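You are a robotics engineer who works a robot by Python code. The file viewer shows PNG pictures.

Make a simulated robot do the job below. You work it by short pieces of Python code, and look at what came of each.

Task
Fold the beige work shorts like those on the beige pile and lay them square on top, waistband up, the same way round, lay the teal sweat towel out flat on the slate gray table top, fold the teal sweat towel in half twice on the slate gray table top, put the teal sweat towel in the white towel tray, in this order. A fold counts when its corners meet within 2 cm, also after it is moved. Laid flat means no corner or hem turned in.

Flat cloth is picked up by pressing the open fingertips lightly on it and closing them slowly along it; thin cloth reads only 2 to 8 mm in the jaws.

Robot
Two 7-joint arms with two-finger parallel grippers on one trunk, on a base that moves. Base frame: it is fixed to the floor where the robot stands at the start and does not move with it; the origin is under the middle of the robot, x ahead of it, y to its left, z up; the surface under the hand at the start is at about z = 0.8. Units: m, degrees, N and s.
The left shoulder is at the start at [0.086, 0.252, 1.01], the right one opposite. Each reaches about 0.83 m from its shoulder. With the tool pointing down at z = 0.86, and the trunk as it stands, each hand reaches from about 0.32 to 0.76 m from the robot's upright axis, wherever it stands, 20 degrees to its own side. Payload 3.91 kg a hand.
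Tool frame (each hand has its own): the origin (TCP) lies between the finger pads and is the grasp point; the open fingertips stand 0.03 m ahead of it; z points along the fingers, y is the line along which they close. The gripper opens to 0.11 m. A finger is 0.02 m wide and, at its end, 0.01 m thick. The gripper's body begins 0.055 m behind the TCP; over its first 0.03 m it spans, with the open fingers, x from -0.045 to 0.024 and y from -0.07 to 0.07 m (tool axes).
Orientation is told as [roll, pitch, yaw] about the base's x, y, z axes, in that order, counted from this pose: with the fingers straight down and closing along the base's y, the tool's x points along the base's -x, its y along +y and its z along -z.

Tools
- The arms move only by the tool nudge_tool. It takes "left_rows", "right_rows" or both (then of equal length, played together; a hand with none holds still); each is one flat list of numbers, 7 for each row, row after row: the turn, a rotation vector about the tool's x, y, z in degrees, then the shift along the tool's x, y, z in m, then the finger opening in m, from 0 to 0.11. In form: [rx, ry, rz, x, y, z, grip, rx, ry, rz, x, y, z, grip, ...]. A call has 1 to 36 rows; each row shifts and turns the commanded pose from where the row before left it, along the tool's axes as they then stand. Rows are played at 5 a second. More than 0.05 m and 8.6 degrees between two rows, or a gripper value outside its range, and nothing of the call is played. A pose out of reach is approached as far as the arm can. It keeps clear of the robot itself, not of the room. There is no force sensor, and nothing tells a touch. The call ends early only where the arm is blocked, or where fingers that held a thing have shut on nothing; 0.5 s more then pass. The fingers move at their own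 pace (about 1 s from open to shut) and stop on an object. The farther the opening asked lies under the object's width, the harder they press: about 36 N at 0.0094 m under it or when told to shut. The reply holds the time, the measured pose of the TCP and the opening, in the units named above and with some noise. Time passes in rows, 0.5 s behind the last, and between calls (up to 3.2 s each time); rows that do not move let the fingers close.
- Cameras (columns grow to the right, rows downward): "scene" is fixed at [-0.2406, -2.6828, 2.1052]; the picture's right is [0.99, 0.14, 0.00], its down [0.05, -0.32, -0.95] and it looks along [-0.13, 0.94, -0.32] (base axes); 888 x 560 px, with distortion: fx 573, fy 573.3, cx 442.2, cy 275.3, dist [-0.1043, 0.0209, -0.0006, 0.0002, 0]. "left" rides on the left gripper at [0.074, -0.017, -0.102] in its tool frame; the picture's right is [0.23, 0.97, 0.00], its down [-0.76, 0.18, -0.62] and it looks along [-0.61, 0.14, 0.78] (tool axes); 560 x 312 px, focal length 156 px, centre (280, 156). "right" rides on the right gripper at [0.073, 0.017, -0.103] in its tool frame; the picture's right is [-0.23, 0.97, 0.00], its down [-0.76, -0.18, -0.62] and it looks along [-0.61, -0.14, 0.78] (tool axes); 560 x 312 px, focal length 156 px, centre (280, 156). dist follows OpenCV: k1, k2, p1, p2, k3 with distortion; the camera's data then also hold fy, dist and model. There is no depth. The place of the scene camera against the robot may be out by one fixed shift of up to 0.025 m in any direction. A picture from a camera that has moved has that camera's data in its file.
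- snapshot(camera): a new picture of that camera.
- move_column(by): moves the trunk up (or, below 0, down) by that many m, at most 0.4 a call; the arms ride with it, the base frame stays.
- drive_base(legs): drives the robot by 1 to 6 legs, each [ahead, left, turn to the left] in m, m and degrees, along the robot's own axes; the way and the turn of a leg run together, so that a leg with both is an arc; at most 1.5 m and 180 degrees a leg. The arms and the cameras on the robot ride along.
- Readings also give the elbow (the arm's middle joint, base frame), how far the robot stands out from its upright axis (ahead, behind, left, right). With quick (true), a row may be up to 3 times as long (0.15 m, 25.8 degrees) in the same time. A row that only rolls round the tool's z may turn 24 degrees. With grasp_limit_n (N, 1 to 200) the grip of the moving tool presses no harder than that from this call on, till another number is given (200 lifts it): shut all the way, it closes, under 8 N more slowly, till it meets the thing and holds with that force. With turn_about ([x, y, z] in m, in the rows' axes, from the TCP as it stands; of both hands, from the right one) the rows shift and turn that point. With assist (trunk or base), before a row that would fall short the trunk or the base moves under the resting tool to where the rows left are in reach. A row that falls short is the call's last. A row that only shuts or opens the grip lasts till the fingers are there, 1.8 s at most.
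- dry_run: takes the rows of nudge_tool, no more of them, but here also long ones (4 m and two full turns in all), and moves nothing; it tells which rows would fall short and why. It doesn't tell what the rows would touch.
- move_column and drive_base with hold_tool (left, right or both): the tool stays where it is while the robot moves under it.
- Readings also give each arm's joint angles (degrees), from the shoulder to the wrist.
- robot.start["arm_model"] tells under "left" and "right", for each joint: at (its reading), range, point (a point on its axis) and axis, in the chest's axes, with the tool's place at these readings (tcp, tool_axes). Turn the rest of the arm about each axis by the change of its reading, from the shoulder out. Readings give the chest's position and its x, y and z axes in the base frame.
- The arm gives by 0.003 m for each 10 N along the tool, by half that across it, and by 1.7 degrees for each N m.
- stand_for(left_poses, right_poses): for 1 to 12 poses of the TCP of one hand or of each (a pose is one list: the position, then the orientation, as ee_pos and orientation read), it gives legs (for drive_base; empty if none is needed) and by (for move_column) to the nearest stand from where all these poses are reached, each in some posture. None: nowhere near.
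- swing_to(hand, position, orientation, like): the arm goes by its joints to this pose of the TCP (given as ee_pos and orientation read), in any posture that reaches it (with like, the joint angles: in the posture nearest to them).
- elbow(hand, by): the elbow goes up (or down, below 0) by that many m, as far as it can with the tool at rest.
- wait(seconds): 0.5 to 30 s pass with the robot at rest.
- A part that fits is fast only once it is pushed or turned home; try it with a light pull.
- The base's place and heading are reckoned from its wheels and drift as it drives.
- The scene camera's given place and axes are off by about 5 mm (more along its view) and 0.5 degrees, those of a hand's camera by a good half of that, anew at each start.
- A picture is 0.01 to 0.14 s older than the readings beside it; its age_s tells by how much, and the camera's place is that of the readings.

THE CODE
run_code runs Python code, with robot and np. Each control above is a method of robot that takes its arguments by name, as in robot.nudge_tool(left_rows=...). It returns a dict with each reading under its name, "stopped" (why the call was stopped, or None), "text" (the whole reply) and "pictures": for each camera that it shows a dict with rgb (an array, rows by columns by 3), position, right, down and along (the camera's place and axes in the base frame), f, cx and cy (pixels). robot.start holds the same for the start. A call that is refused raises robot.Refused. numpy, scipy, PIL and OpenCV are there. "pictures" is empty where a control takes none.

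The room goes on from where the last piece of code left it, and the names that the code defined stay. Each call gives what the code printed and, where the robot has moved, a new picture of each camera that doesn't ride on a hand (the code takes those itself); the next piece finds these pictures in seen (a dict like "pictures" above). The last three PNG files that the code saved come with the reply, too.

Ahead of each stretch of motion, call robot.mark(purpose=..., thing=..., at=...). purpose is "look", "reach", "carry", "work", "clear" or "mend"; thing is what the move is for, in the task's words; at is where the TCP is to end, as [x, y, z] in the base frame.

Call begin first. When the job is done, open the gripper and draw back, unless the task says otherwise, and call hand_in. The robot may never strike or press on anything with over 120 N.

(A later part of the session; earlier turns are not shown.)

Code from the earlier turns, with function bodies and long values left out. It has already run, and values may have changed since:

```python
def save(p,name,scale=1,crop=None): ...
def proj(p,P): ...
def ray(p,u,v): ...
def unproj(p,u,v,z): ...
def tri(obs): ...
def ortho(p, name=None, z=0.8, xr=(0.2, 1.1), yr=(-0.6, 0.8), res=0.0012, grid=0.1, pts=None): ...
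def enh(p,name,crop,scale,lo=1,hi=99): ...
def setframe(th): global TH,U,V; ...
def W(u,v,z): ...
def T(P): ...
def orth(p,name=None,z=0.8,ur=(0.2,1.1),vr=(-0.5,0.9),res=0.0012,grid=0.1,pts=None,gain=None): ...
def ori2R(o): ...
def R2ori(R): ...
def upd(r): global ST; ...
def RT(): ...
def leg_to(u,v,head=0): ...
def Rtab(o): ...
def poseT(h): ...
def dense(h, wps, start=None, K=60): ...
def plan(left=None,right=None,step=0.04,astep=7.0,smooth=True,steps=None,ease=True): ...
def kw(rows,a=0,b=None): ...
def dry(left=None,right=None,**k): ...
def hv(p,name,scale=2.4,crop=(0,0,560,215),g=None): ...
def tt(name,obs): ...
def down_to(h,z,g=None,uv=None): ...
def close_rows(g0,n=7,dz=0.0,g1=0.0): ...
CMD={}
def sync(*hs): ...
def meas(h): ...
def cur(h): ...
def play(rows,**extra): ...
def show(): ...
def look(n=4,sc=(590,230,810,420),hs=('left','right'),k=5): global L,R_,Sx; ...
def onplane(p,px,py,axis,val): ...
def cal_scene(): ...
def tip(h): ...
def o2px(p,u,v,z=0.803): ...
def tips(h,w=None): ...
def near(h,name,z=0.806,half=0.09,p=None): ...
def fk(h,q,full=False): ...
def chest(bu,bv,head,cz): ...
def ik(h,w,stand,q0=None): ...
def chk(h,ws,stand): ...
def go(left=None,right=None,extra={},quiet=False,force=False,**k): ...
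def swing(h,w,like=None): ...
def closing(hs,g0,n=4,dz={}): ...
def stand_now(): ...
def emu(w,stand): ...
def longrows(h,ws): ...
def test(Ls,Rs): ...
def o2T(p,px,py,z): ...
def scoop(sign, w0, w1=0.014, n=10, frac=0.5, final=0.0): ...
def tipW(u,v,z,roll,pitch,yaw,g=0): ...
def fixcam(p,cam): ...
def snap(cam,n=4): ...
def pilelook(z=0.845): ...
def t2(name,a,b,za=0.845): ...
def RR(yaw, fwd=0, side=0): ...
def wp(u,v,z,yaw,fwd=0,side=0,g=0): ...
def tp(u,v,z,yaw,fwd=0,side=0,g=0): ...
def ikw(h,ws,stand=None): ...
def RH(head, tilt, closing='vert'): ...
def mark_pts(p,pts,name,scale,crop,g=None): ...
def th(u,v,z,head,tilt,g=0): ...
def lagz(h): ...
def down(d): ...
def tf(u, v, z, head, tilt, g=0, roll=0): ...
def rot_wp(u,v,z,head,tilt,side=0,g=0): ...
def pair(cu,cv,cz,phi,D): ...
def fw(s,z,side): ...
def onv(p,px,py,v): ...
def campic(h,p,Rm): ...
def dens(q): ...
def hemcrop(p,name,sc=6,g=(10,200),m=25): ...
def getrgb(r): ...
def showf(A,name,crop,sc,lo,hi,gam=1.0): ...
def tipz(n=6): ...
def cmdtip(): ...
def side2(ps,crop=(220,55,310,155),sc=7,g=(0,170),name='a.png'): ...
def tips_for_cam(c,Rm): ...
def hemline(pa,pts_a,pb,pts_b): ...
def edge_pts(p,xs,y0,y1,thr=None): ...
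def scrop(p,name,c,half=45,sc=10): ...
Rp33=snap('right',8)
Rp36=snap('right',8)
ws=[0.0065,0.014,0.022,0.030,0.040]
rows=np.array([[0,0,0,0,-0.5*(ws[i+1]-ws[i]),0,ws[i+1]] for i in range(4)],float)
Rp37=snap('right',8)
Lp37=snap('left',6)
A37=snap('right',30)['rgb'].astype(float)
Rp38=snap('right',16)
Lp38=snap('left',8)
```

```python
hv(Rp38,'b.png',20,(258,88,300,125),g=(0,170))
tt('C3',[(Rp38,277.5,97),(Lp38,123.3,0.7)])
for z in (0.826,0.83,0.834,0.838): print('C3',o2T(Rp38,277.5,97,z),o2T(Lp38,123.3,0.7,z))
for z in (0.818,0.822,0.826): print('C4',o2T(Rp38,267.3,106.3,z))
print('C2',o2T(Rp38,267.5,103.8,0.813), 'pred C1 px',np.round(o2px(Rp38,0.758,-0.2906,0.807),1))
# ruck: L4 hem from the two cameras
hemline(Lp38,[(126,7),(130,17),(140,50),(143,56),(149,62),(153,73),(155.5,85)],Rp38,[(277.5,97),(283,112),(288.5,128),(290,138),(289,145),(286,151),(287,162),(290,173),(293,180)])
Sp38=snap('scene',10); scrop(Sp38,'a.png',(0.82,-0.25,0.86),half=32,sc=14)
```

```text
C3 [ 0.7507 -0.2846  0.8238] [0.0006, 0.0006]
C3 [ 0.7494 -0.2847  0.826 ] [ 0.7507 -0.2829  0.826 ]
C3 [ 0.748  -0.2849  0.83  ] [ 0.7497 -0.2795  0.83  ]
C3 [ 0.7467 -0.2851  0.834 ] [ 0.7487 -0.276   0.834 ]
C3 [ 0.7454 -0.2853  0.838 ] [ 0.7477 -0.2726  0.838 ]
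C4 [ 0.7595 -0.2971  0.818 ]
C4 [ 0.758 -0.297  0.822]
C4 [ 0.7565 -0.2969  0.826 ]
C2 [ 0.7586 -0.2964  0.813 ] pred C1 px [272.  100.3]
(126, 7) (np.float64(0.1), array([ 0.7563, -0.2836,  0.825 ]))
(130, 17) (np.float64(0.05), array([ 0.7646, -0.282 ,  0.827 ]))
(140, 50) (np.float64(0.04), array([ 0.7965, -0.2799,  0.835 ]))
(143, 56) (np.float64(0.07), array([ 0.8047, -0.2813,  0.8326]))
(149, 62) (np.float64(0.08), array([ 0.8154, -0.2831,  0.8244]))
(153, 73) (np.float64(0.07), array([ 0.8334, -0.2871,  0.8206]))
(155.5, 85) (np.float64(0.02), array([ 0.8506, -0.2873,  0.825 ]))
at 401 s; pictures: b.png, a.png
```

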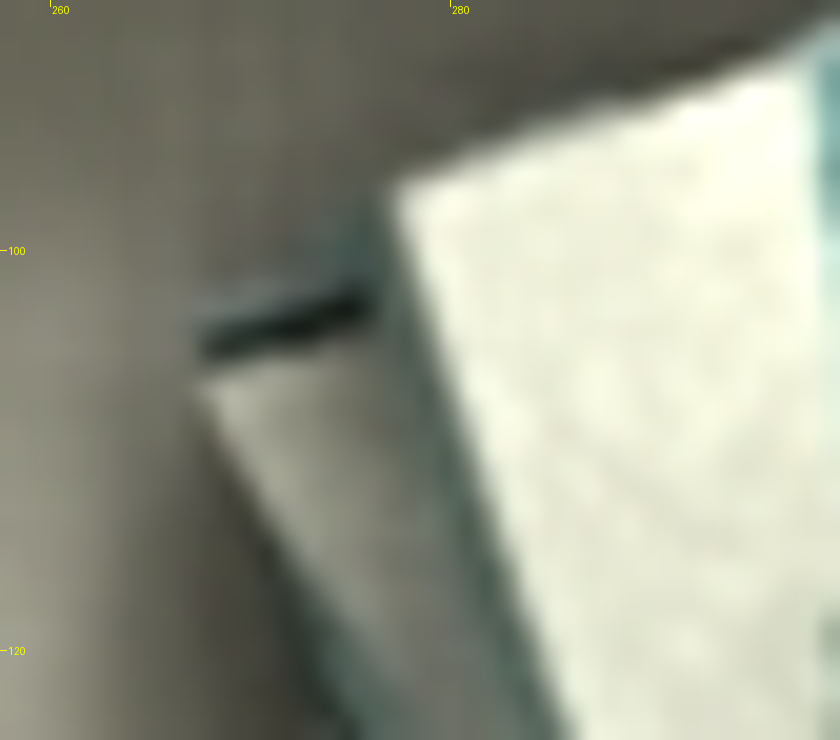

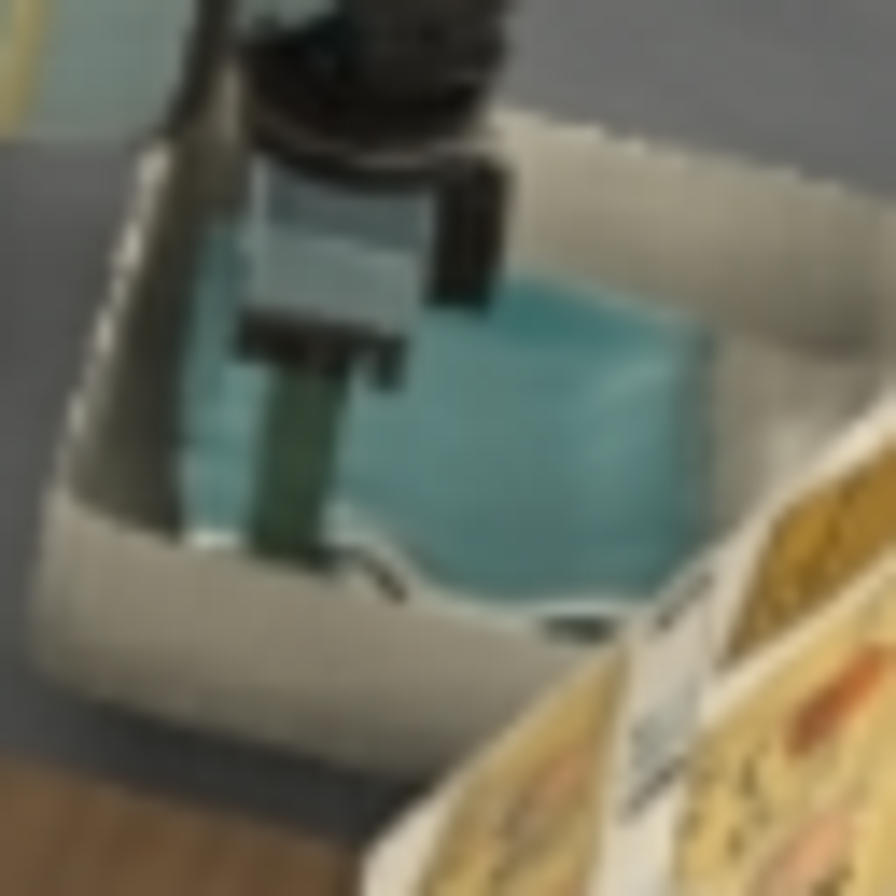

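```python
for u,f in [(0.86,14),(0.86,17),(0.865,20),(0.875,20),(0.88,22)]:
    ikw('right',[tp(u,-0.279,0.825,5,f,0,0.04),tp(u+0.008,-0.266,0.86,5,f+2,5,0.0)])
print(robot.start['arm_model']['right'].keys() if isinstance(robot.start['arm_model']['right'],dict) else '')
print([j['range'] for j in robot.start['arm_model']['right']['joints']] if 'joints' in robot.start['arm_model']['right'] else robot.start['arm_model']['right'])
for z in (0.826,0.832,0.838): print(z,[tuple(o2T(Lp38,x,y,z).tolist()) for x,y in [(155.5,85),(157,97),(161,104)]])
```

```text
right [0.853, -0.279, 0.854, -1.245, -13.946, 5.152] ERR 2 [111, 0, -90, 20, -97, 71, -164] elb [ 0.51 -0.35  1.07] wr [ 0.8  -0.28  1.04]
   right [0.86, -0.269, 0.889, 3.552, -16.373, 5.192] OK  [113, 1, -87, 20, -94, 71, -167] elb [ 0.51 -0.36  1.09] wr [ 0.81 -0.29  1.07]
   right [0.851, -0.279, 0.854, -1.526, -16.933, 5.227] OK  [111, 5, -93, 31, -98, 68, -158] elb [ 0.51 -0.38  1.07] wr [ 0.8  -0.28  1.04]
   right [0.858, -0.269, 0.888, 3.264, -19.361, 5.28] OK  [113, 7, -90, 34, -96, 68, -159] elb [ 0.51 -0.39  1.08] wr [ 0.8  -0.29  1.07]
   right [0.855, -0.279, 0.853, -1.817, -19.921, 5.319] OK  [111, 7, -93, 36, -100, 65, -154] elb [ 0.51 -0.4   1.07] wr [ 0.79 -0.28  1.03]
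   right [0.862, -0.269, 0.888, 2.966, -22.348, 5.387] OK  [113, 9, -90, 38, -98, 65, -156] elb [ 0.51 -0.41  1.08] wr [ 0.79 -0.29  1.06]
   right [0.865, -0.279, 0.853, -1.817, -19.921, 5.319] OK  [111, 3, -93, 26, -99, 65, -160] elb [ 0.51 -0.37  1.07] wr [ 0.8  -0.28  1.03]
   right [0.872, -0.269, 0.888, 2.966, -22.348, 5.387] OK  [113, 5, -90, 29, -96, 64, -161] elb [ 0.51 -0.38  1.08] wr [ 0.8  -0.29  1.06]
   right [0.869, -0.279, 0.853, -2.017, -21.912, 5.39] OK  [111, 4, -93, 28, -100, 63, -158] elb [ 0.51 -0.38  1.07] wr [ 0.8  -0.28  1.03]
   right [0.876, -0.269, 0.887, 2.76, -24.339, 5.468] OK  [113, 6, -90, 31, -97, 62, -160] elb [ 0.51 -0.39  1.08] wr [ 0.8  -0.29  1.06]
dict_keys(['at', 'range', 'point', 'axis', 'slides', 'tcp', 'tool_axes'])
{'at': [163.11, 33.67, -78.27, 97.5, -51.14, 115.22, -104.34], 'range': [[-66.0, 170.0], [-23.0, 147.0], [-147.0, 147.0], [2.0, 144.0], [-164.0, 164.0], [-115.0, 115.0], [-172.0, 172.0]], 'point': [[0.02, -0.182, 0.0], [0.02, -0.252, 0.0], [0.0441, -0.3074, 0.0795], [0.0994, -0.4121, 0.2824], [0.0997, -0.3388, 0.3545], [0.0855, -0.1549, 0.4526], [0.1173, -0.1552, 0.4077]], 'axis': [[0.0, -1.0, 0.0], [0.9569, 0.0, -0.2905], [0.2418, -0.5544, 0.7964], [-0.9696, -0.1692, 0.1766], [-0.0681, 0.8803, 0.4696], [-0.7913, 0.239, -0.5628], [0.5787, -0.0043, -0.8155]], 'slides': [False, False, False, False, False, False, False], 'tcp': [0.1954, -0.1557, 0.2976], 'tool_axes': [[-0.8155, -0.009, -0.5787], [-0.0049, 1.0, -0.0087], [0.5787, -0.0043, -0.8155]]}
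0.826 [(0.8499, -0.2865, 0.826), (0.8728, -0.2929, 0.826), (0.886, -0.2911, 0.826)]
0.832 [(0.8457, -0.2812, 0.832), (0.868, -0.2874, 0.832), (0.8809, -0.2857, 0.832)]
0.838 [(0.8416, -0.2759, 0.838), (0.8632, -0.282, 0.838), (0.8757, -0.2803, 0.838)]
at 401 s; pictures: none, as the robot has not moved
```

```python
Rw=[tp(0.815,-0.285,0.864,3,10,3,0.04),tp(0.858,-0.281,0.853,3,18,0,0.04)]
robot.mark(purpose="mend",thing="teal sweat towel",at=W(*tp(0.858,-0.281,0.826,3,18,0)[0]).tolist())
go(None,Rw,step=0.022)
Rp39=snap('right',12); hv(Rp39,'a.png',2.4,(0,0,560,230)); hv(Rp39,'b.png',6,(205,20,345,180),g=(0,190))
print(T(Rp39['position']))
```

```text
left [ 0.7849 -0.0804  0.9643] [ -4.9 -10.1  -1.5] lag mm [ 0.1 -1.  -0.1] w 0.05 q [119.3, 7.2, -79.2, 52.8, 79.9, -87.8, 43.6]
right [ 0.8485 -0.2808  0.8818] [ -1.1 -18.2   3.2] lag mm [-0.2  0.2  0.3] w 0.0403 q [112.3, 10.1, -80.9, 41.9, -110.1, 74.4, -151.0]
base [ 0.114 -0.128] -0.6 t 401.9 stopped None chest [ 0.164 -0.127  1.114] [-0.369, 0.145]
[ 0.74596051 -0.2681994   0.9555    ]
at 402 s; pictures: scene, a.png, b.png
```

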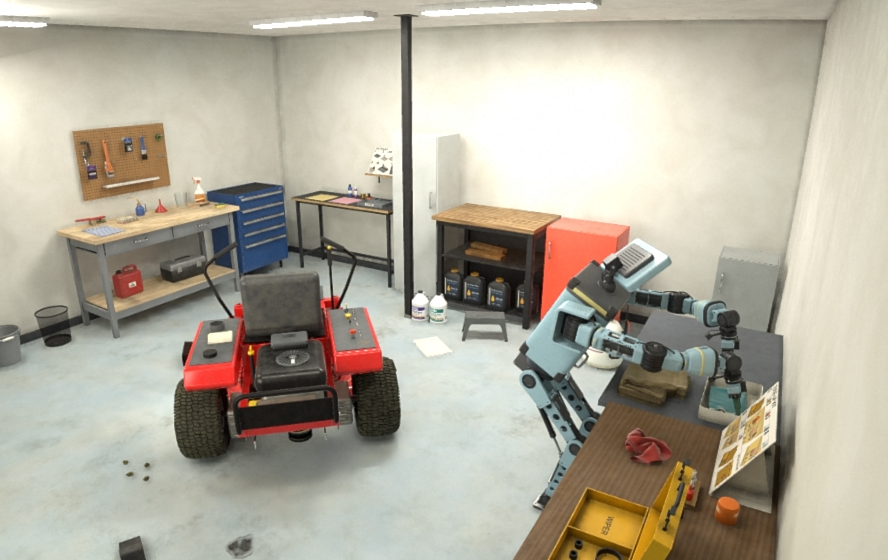

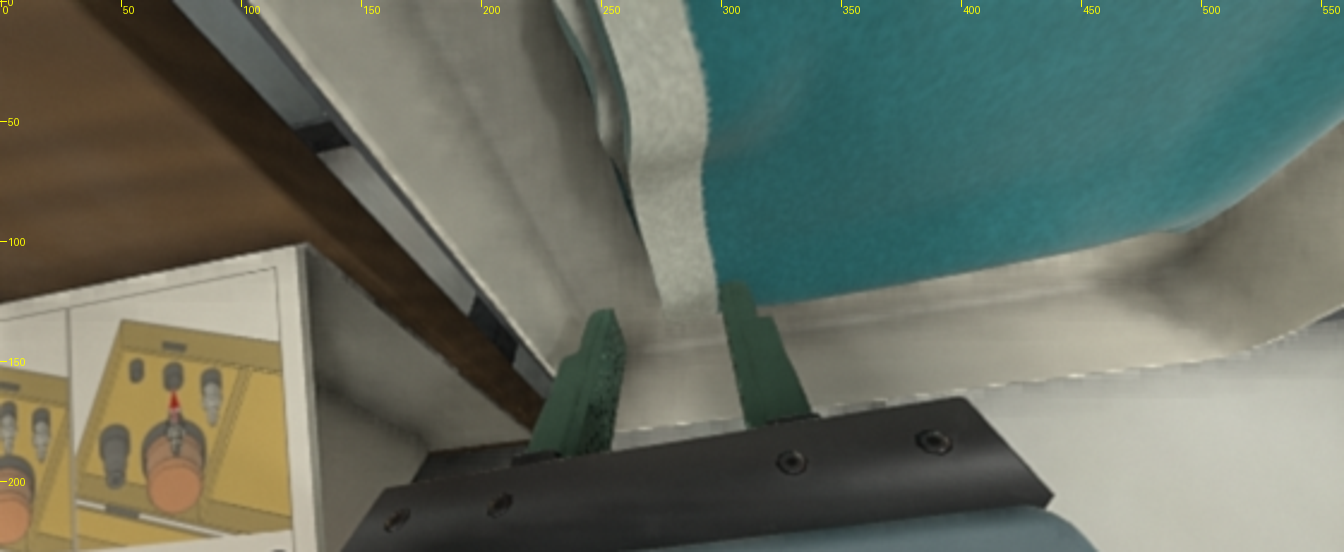

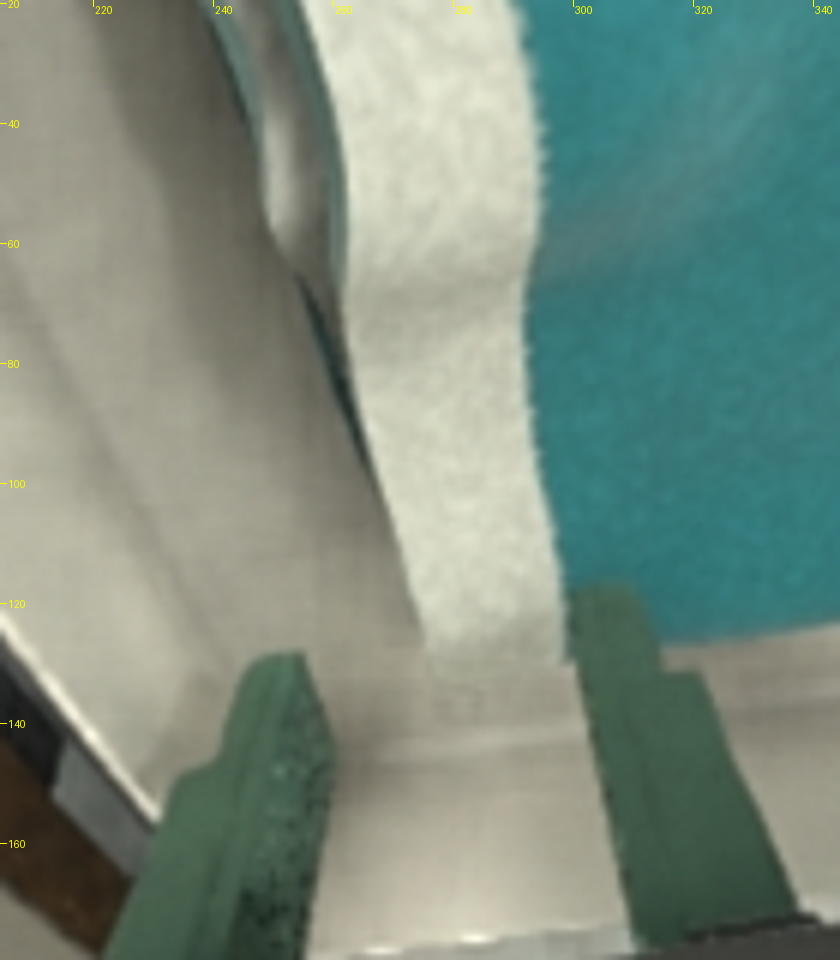

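```python
hemline(Rp39,[(257,25),(261.5,45),(262,62),(262,74),(264,88),(268,102),(272,115),(275,125)],Rp38,[(277.5,97),(283,112),(288.5,128),(290,138),(289,145),(286,151),(287,162),(290,173),(293,180)])
for z in (0.828,0.834,0.84): print(z,[tuple(o2T(Rp39,x,y,z).tolist()) for x,y in [(264,88),(268,102),(272,115),(276,130),(298,130)]])
tt('band far end',[(Rp39,298.5,130),(Lp38,177.5,106.5)])
```

```text
(257, 25) (np.float64(0.03), array([ 0.7772, -0.2803,  0.8444]))
(261.5, 45) (np.float64(0.04), array([ 0.7872, -0.2803,  0.8444]))
(262, 62) (np.float64(0.02), array([ 0.7968, -0.2825,  0.8448]))
(262, 74) (np.float64(0.01), array([ 0.8084, -0.2857,  0.8376]))
(264, 88) (np.float64(0.03), array([ 0.8219, -0.2875,  0.8346]))
(268, 102) (np.float64(0.04), array([ 0.8382, -0.2878,  0.832 ]))
(272, 115) (np.float64(0.01), array([ 0.852 , -0.287 ,  0.8348]))
(275, 125) (np.float64(1.58), array([ 0.8679, -0.2869,  0.8332]))
0.828 [(0.826, -0.2886, 0.828), (0.8412, -0.2885, 0.828), (0.8579, -0.288, 0.828), (0.8814, -0.2881, 0.828), (0.8872, -0.2624, 0.828)]
0.834 [(0.8223, -0.2876, 0.834), (0.8367, -0.2875, 0.834), (0.8527, -0.2871, 0.834), (0.875, -0.2872, 0.834), (0.8806, -0.2627, 0.834)]
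0.84 [(0.8185, -0.2867, 0.84), (0.8322, -0.2866, 0.84), (0.8474, -0.2862, 0.84), (0.8687, -0.2862, 0.84), (0.8739, -0.263, 0.84)]
band far end [ 0.8838 -0.2615  0.8283] [0.0022, 0.0022]
at 402 s; pictures: none, as the robot has not moved
```

```python
robot.mark(purpose="mend",thing="teal sweat towel",at=W(*tp(0.856,-0.266,0.825,3,18,0)[0]).tolist())
go(None,[tp(0.856,-0.280,0.8245,3,18,2,0.04)],step=0.008)
Rp40=snap('right',8); hv(Rp40,'a.png',6,(205,20,345,180),g=(0,190)); print(lagz('right'))
```

```text
left [ 0.785  -0.0802  0.9643] [ -5.  -10.1  -1.5] lag mm [ 0.1 -0.9 -0.1] w 0.05 q [119.3, 7.2, -79.2, 52.8, 79.9, -87.8, 43.5]
right [ 0.8468 -0.2805  0.8529] [  0.9 -18.1   3. ] lag mm [ 0.   0.6 -0.1] w 0.0403 q [109.6, 10.4, -80.7, 41.4, -109.7, 71.2, -151.8]
base [ 0.114 -0.128] -0.6 t 402.9 stopped None chest [ 0.164 -0.127  1.114] [-0.369, 0.145]
-0.11431475086343124
at 403 s; pictures: scene, a.png
```

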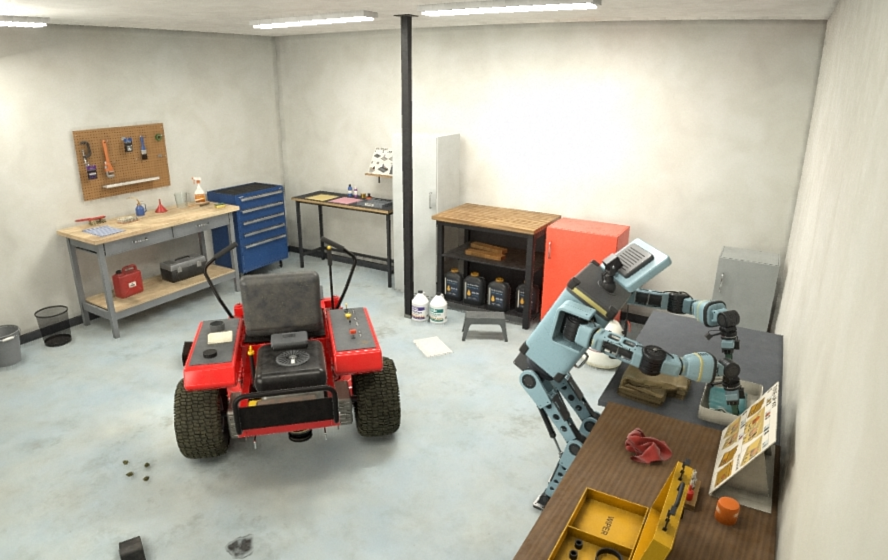

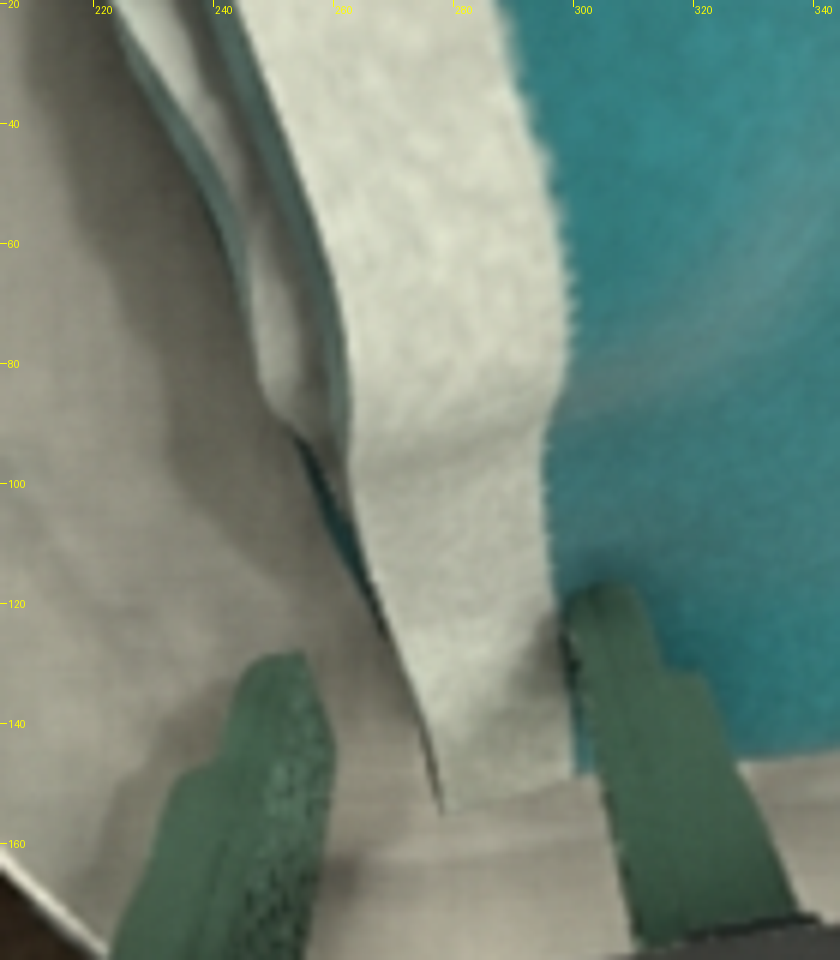

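```python
rows=scoop(+1,0.040,0.012,n=4); rows[0,3:6]+=CMD['right'][1].T@np.array([0,0,-0.002])
play({'right':rows}); show()
Rp41=snap('right',8); hv(Rp41,'a.png',6,(205,20,345,180),g=(0,190)); print(lagz('right'))
Lp41=snap('left',8); hv(Lp41,'c.png',6,(105,0,205,130),g=(10,200))
```

```text
left [ 0.7844 -0.0802  0.9646] [ -5.  -10.1  -1.5] lag mm [-0.4 -0.9  0.2] w 0.05 q [119.3, 7.2, -79.2, 52.8, 79.9, -87.7, 43.5]
right [ 0.8447 -0.2657  0.8532] [  0.9 -18.2   3. ] lag mm [-1.2  1.4  1.9] w 0.0059 q [109.7, 8.9, -81.0, 41.0, -110.0, 71.1, -150.6]
base [ 0.114 -0.128] -0.6 t 404.6 stopped None chest [ 0.163 -0.127  1.114] [-0.369, 0.145]
1.9480603622411552
at 405 s; pictures: scene, a.png, c.png
```

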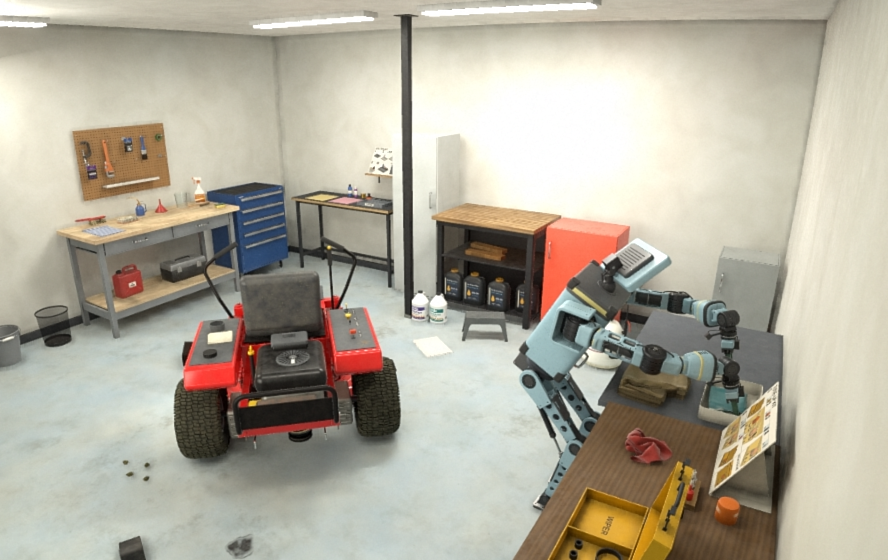

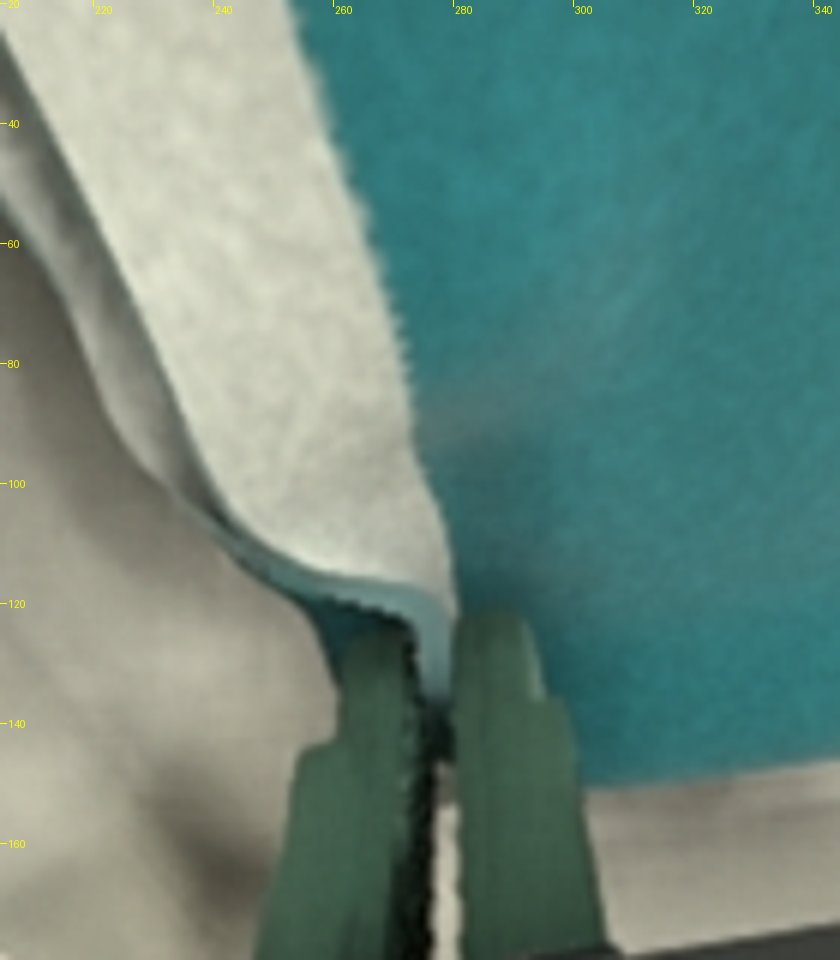

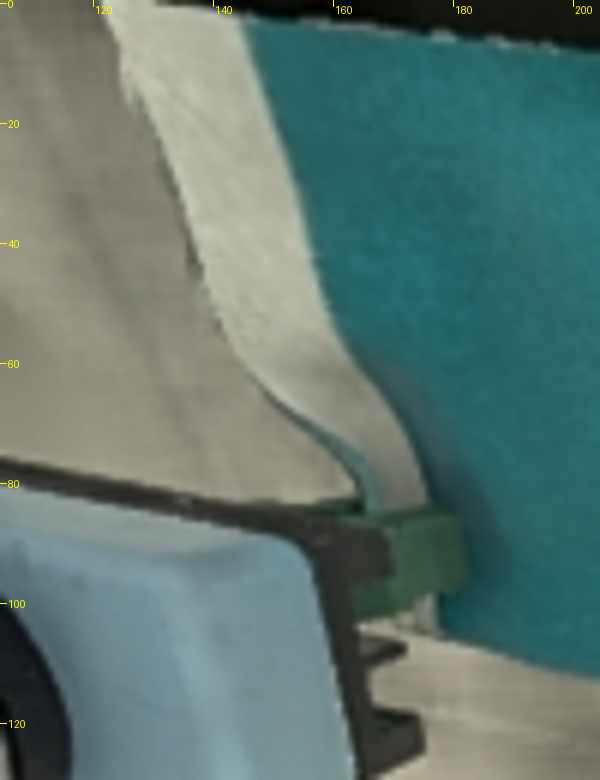

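```python
Rw=[tp(0.857,-0.2655,0.835,3,18,4,0.0),tp(0.861,-0.263,0.860,3,20,8,0.0)]
robot.mark(purpose="mend",thing="teal sweat towel",at=W(*Rw[-1][0]).tolist())
go(None,Rw,step=0.008)
Rp42=snap('right',8); hv(Rp42,'a.png',6,(185,0,345,170),g=(0,190)); print(lagz('right'))
Lp42=snap('left',8); hv(Lp42,'c.png',6,(105,0,205,130),g=(10,200))
Sp42=snap('scene',10); scrop(Sp42,'b.png',(0.82,-0.25,0.86),half=32,sc=14)
```

```text
left [ 0.785  -0.0802  0.9643] [ -5.  -10.1  -1.5] lag mm [ 0.2 -0.8 -0.1] w 0.05 q [119.3, 7.2, -79.2, 52.8, 79.9, -87.8, 43.5]
right [ 0.8511 -0.2667  0.8876] [  6.9 -20.2   3.2] lag mm [ 0.3  0.5 -0.3] w 0.0046 q [111.1, 12.2, -77.5, 44.4, -106.5, 70.5, -153.4]
base [ 0.114 -0.128] -0.6 t 406.0 stopped None chest [ 0.164 -0.127  1.114] [-0.369, 0.145]
-0.3164279038909701
at 406 s; pictures: scene, a.png, c.png, b.png
```

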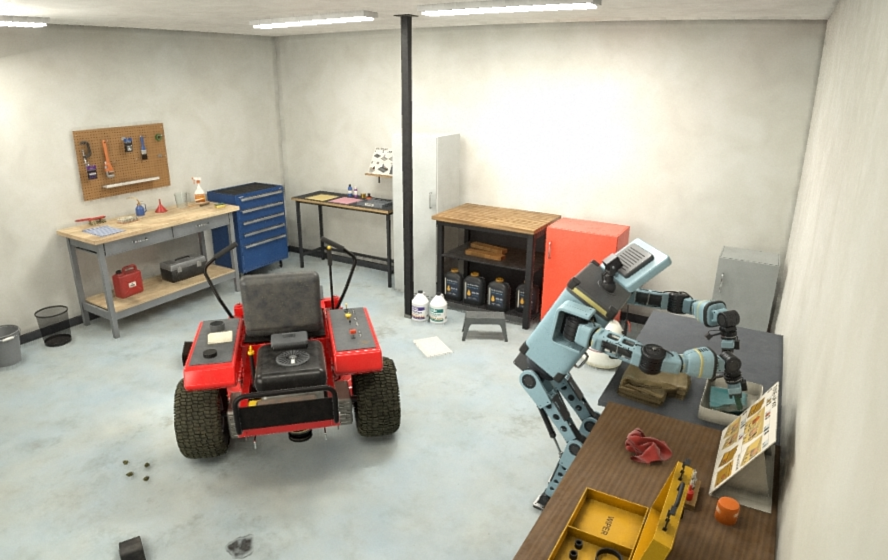

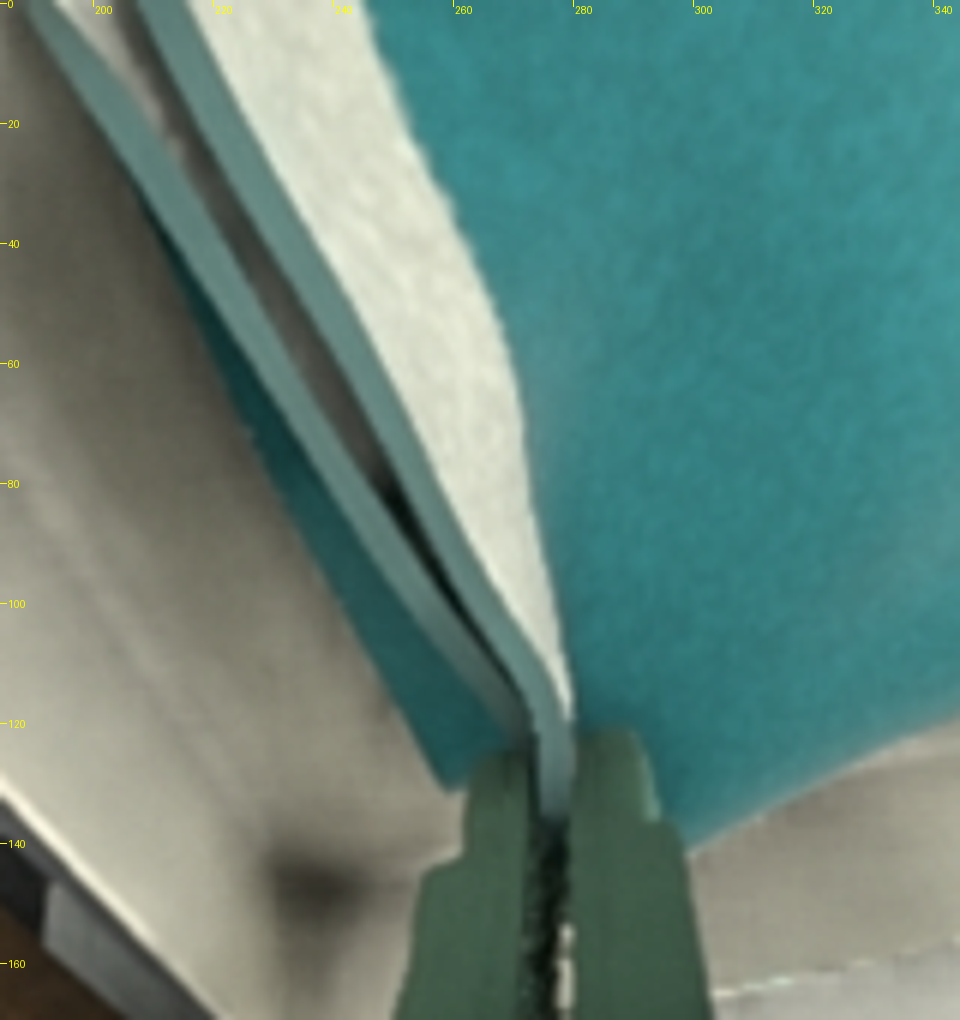

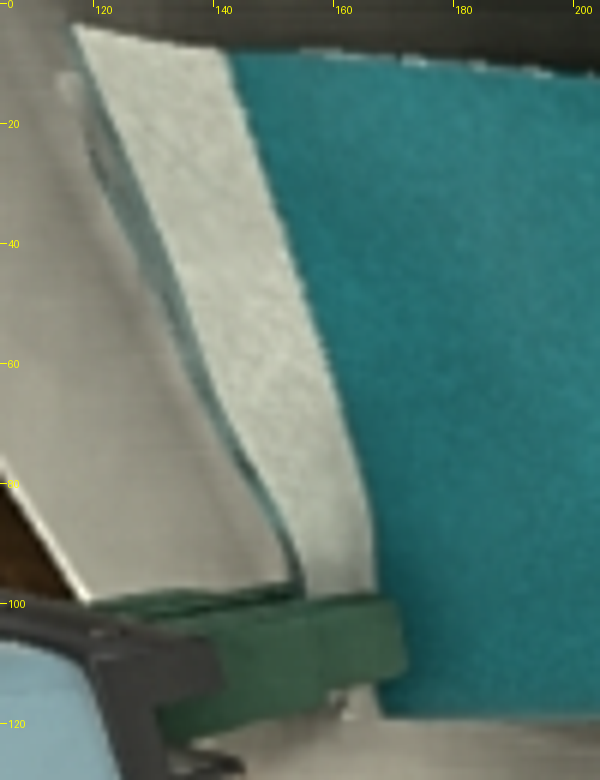

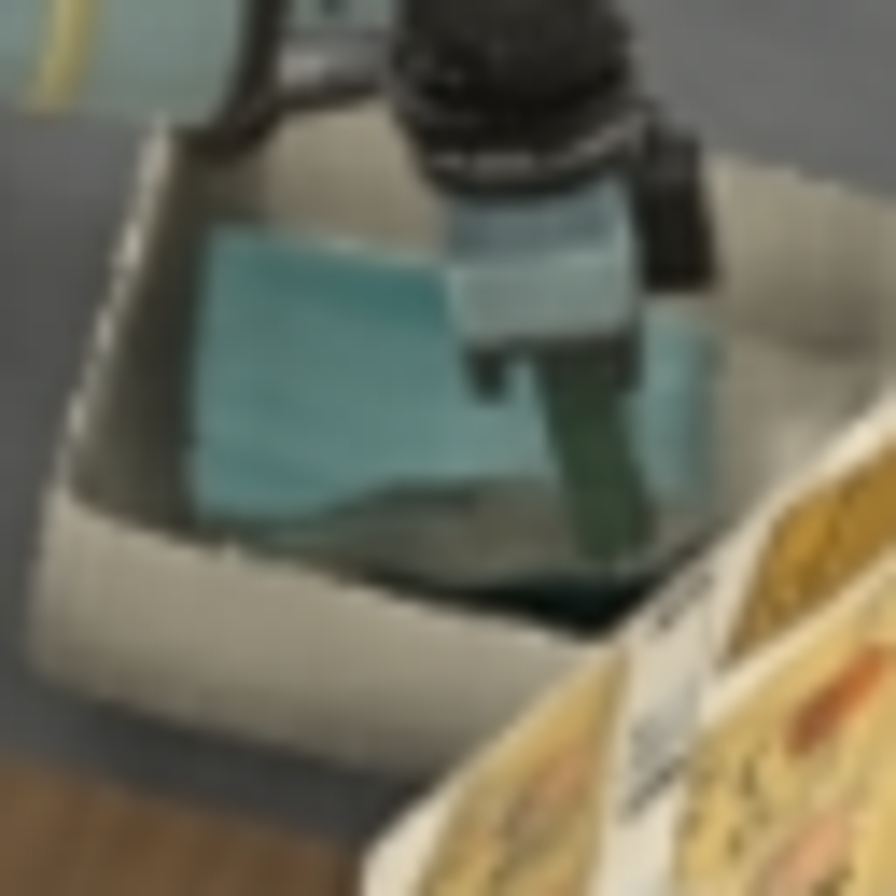

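```python
for z in (0.824,0.83,0.836,0.842): print(z,'C3',o2T(Lp42,116.3,3.5,z),'C4',o2T(Lp42,113.8,11.8,z-0.008))
print('before C3',o2T(Lp38,123.3,0.7,0.824))
print('L2 hem',[tuple(o2T(Rp42,x,y,0.813).tolist()) for x,y in [(207,32),(225,71),(245,108),(258.5,131.5)]])
hemline(Lp42,[(122,17),(126,28),(132,44),(139,62)],Rp42,[(216,0),(228,23),(243,50),(254,70),(263,90),(274,107)])
hv(Lp42,'c.png',14,(105,0,155,50),g=(40,190))
print(T(Rp42['position']))
```

```text
0.824 C3 [ 0.7558 -0.2946  0.824 ] C4 [ 0.7673 -0.3099  0.816 ]
0.83 C3 [ 0.7541 -0.2891  0.83  ] C4 [ 0.7654 -0.3043  0.822 ]
0.836 C3 [ 0.7525 -0.2837  0.836 ] C4 [ 0.7635 -0.2986  0.828 ]
0.842 C3 [ 0.7508 -0.2782  0.842 ] C4 [ 0.7616 -0.293   0.834 ]
before C3 [ 0.7513 -0.2847  0.824 ]
L2 hem [(0.7894, -0.3001, 0.813), (0.8188, -0.2989, 0.813), (0.8623, -0.2942, 0.813), (0.9046, -0.2886, 0.813)]
(122, 17) (np.float64(30.91), array([ 0.7716, -0.305 ,  0.8128]))
(126, 28) (np.float64(0.19), array([ 0.7732, -0.2822,  0.839 ]))
(132, 44) (np.float64(0.72), array([ 0.7871, -0.2782,  0.8448]))
(139, 62) (np.float64(10.68), array([ 0.8079, -0.2796,  0.8448]))
[ 0.74631865 -0.2688091   0.9591    ]
at 406 s; pictures: c.png
```

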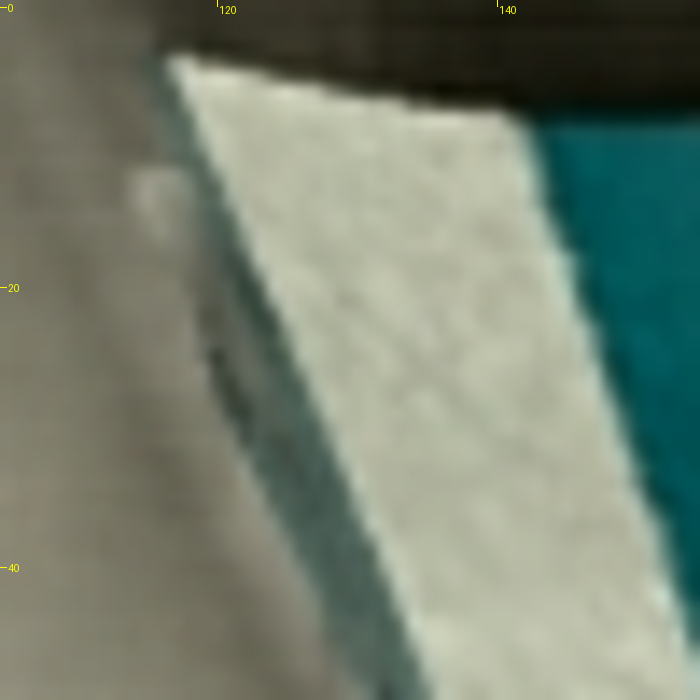

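```python
Rw=[tp(0.8645,-0.267,0.842,3,19,5,0.0),tp(0.8655,-0.269,0.8265,3,18,2,0.0)]
robot.mark(purpose="mend",thing="teal sweat towel",at=W(*Rw[-1][0]).tolist())
go(None,Rw,step=0.007)
Rp43=snap('right',8); hv(Rp43,'a.png',6,(165,0,345,170),g=(0,190)); print(lagz('right'))
Lp43=snap('left',8); hv(Lp43,'c.png',6,(105,0,205,130),g=(10,200))
```

```text
left [ 0.7848 -0.0803  0.9644] [ -5.  -10.1  -1.5] lag mm [-0.  -0.9 -0. ] w 0.05 q [119.3, 7.2, -79.2, 52.8, 79.9, -87.7, 43.5]
right [ 0.8555 -0.2691  0.8565] [  1.  -18.2   3.3] lag mm [-0.7  0.9  1.5] w 0.0046 q [110.5, 6.0, -80.5, 33.9, -108.7, 70.3, -155.3]
base [ 0.114 -0.128] -0.6 t 407.3 stopped None chest [ 0.164 -0.127  1.114] [-0.369, 0.145]
1.4856852491367256
at 407 s; pictures: scene, a.png, c.png
```

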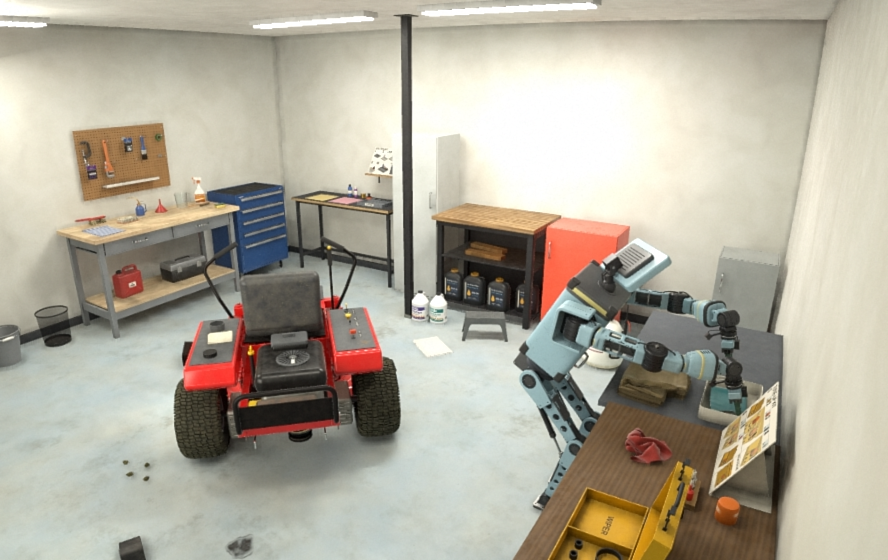

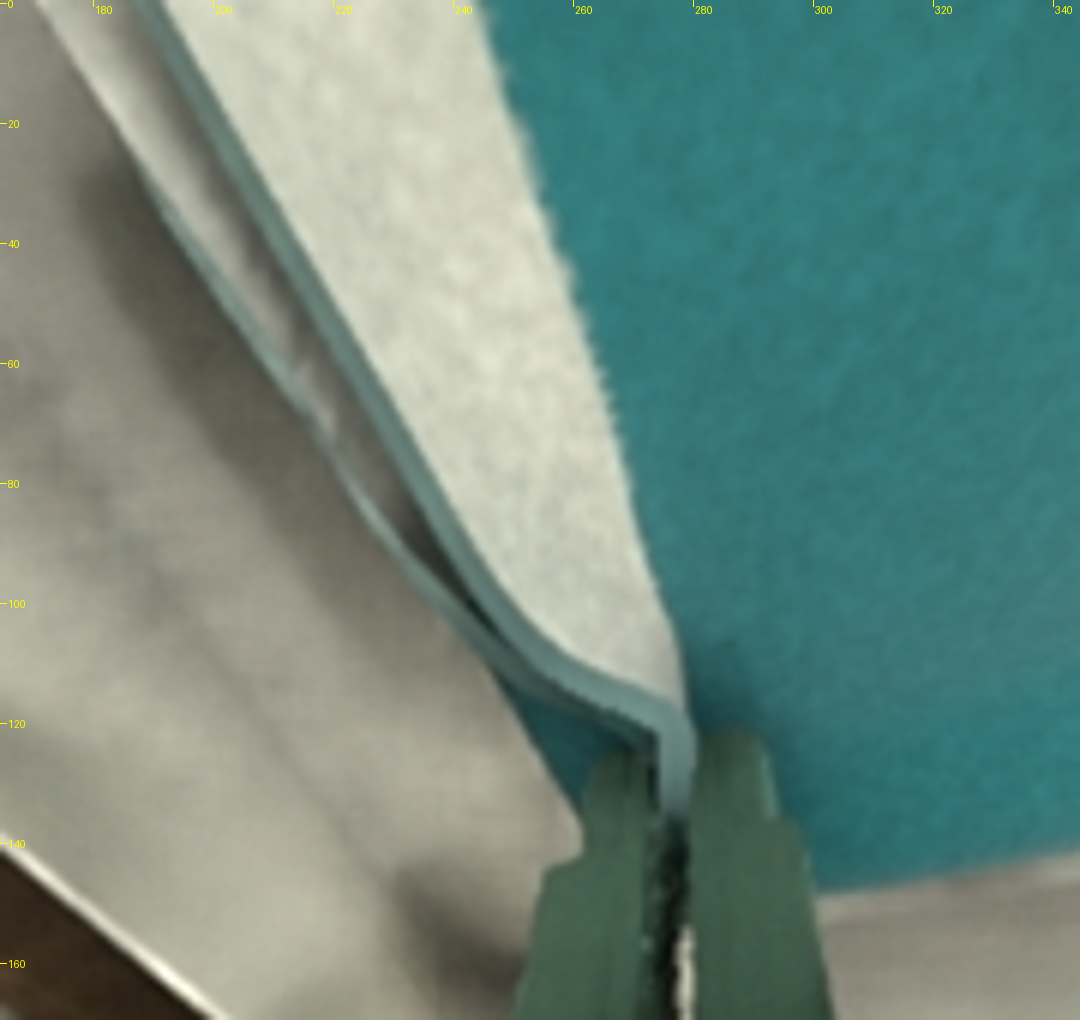

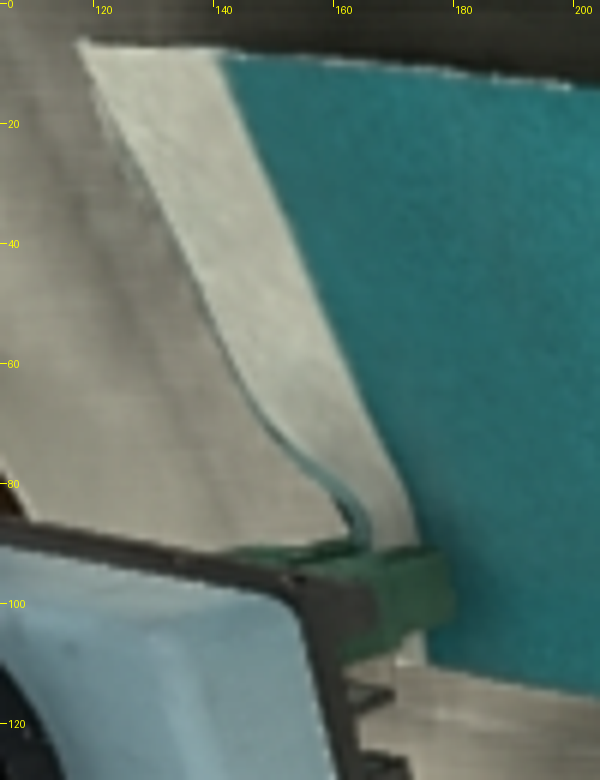

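```python
robot.mark(purpose="clear",thing="teal sweat towel",at=W(0.775,-0.305,0.90).tolist())
c=cmdtip()
Rw=[tp(c[0],c[1]-0.006,c[2]+0.001,3,18,2,0.016),tp(c[0],c[1]-0.016,c[2]+0.002,3,18,2,0.036),tp(c[0]-0.001,c[1]-0.018,0.848,3,17,2,0.04),tp(0.835,-0.292,0.868,3,10,4,0.04),tp(0.778,-0.298,0.866,3,2,7,0.04)]
go(None,Rw,steps=[0.004,0.005,0.008,0.022,0.022])
Rp44=snap('right',16); hv(Rp44,'b.png',9,(235,75,345,180),g=(0,170)); hv(Rp44,'a.png',2.4,(0,0,560,230))
Lp44=snap('left',8); hv(Lp44,'c.png',6,(105,0,205,130),g=(10,200))
```

```text
left [ 0.785  -0.0802  0.9642] [ -5.  -10.1  -1.5] lag mm [ 0.1 -0.9 -0.2] w 0.05 q [119.3, 7.2, -79.2, 52.8, 79.9, -87.7, 43.5]
right [ 0.7763 -0.3011  0.8958] [ 7.  -2.2  2.7] lag mm [-0.6  0.5  0. ] w 0.0395 q [111.3, 20.2, -76.2, 55.8, -97.6, 89.2, -149.0]
base [ 0.114 -0.128] -0.6 t 409.8 stopped None chest [ 0.164 -0.127  1.114] [-0.369, 0.145]
at 410 s; pictures: scene, b.png, a.png, c.png
```

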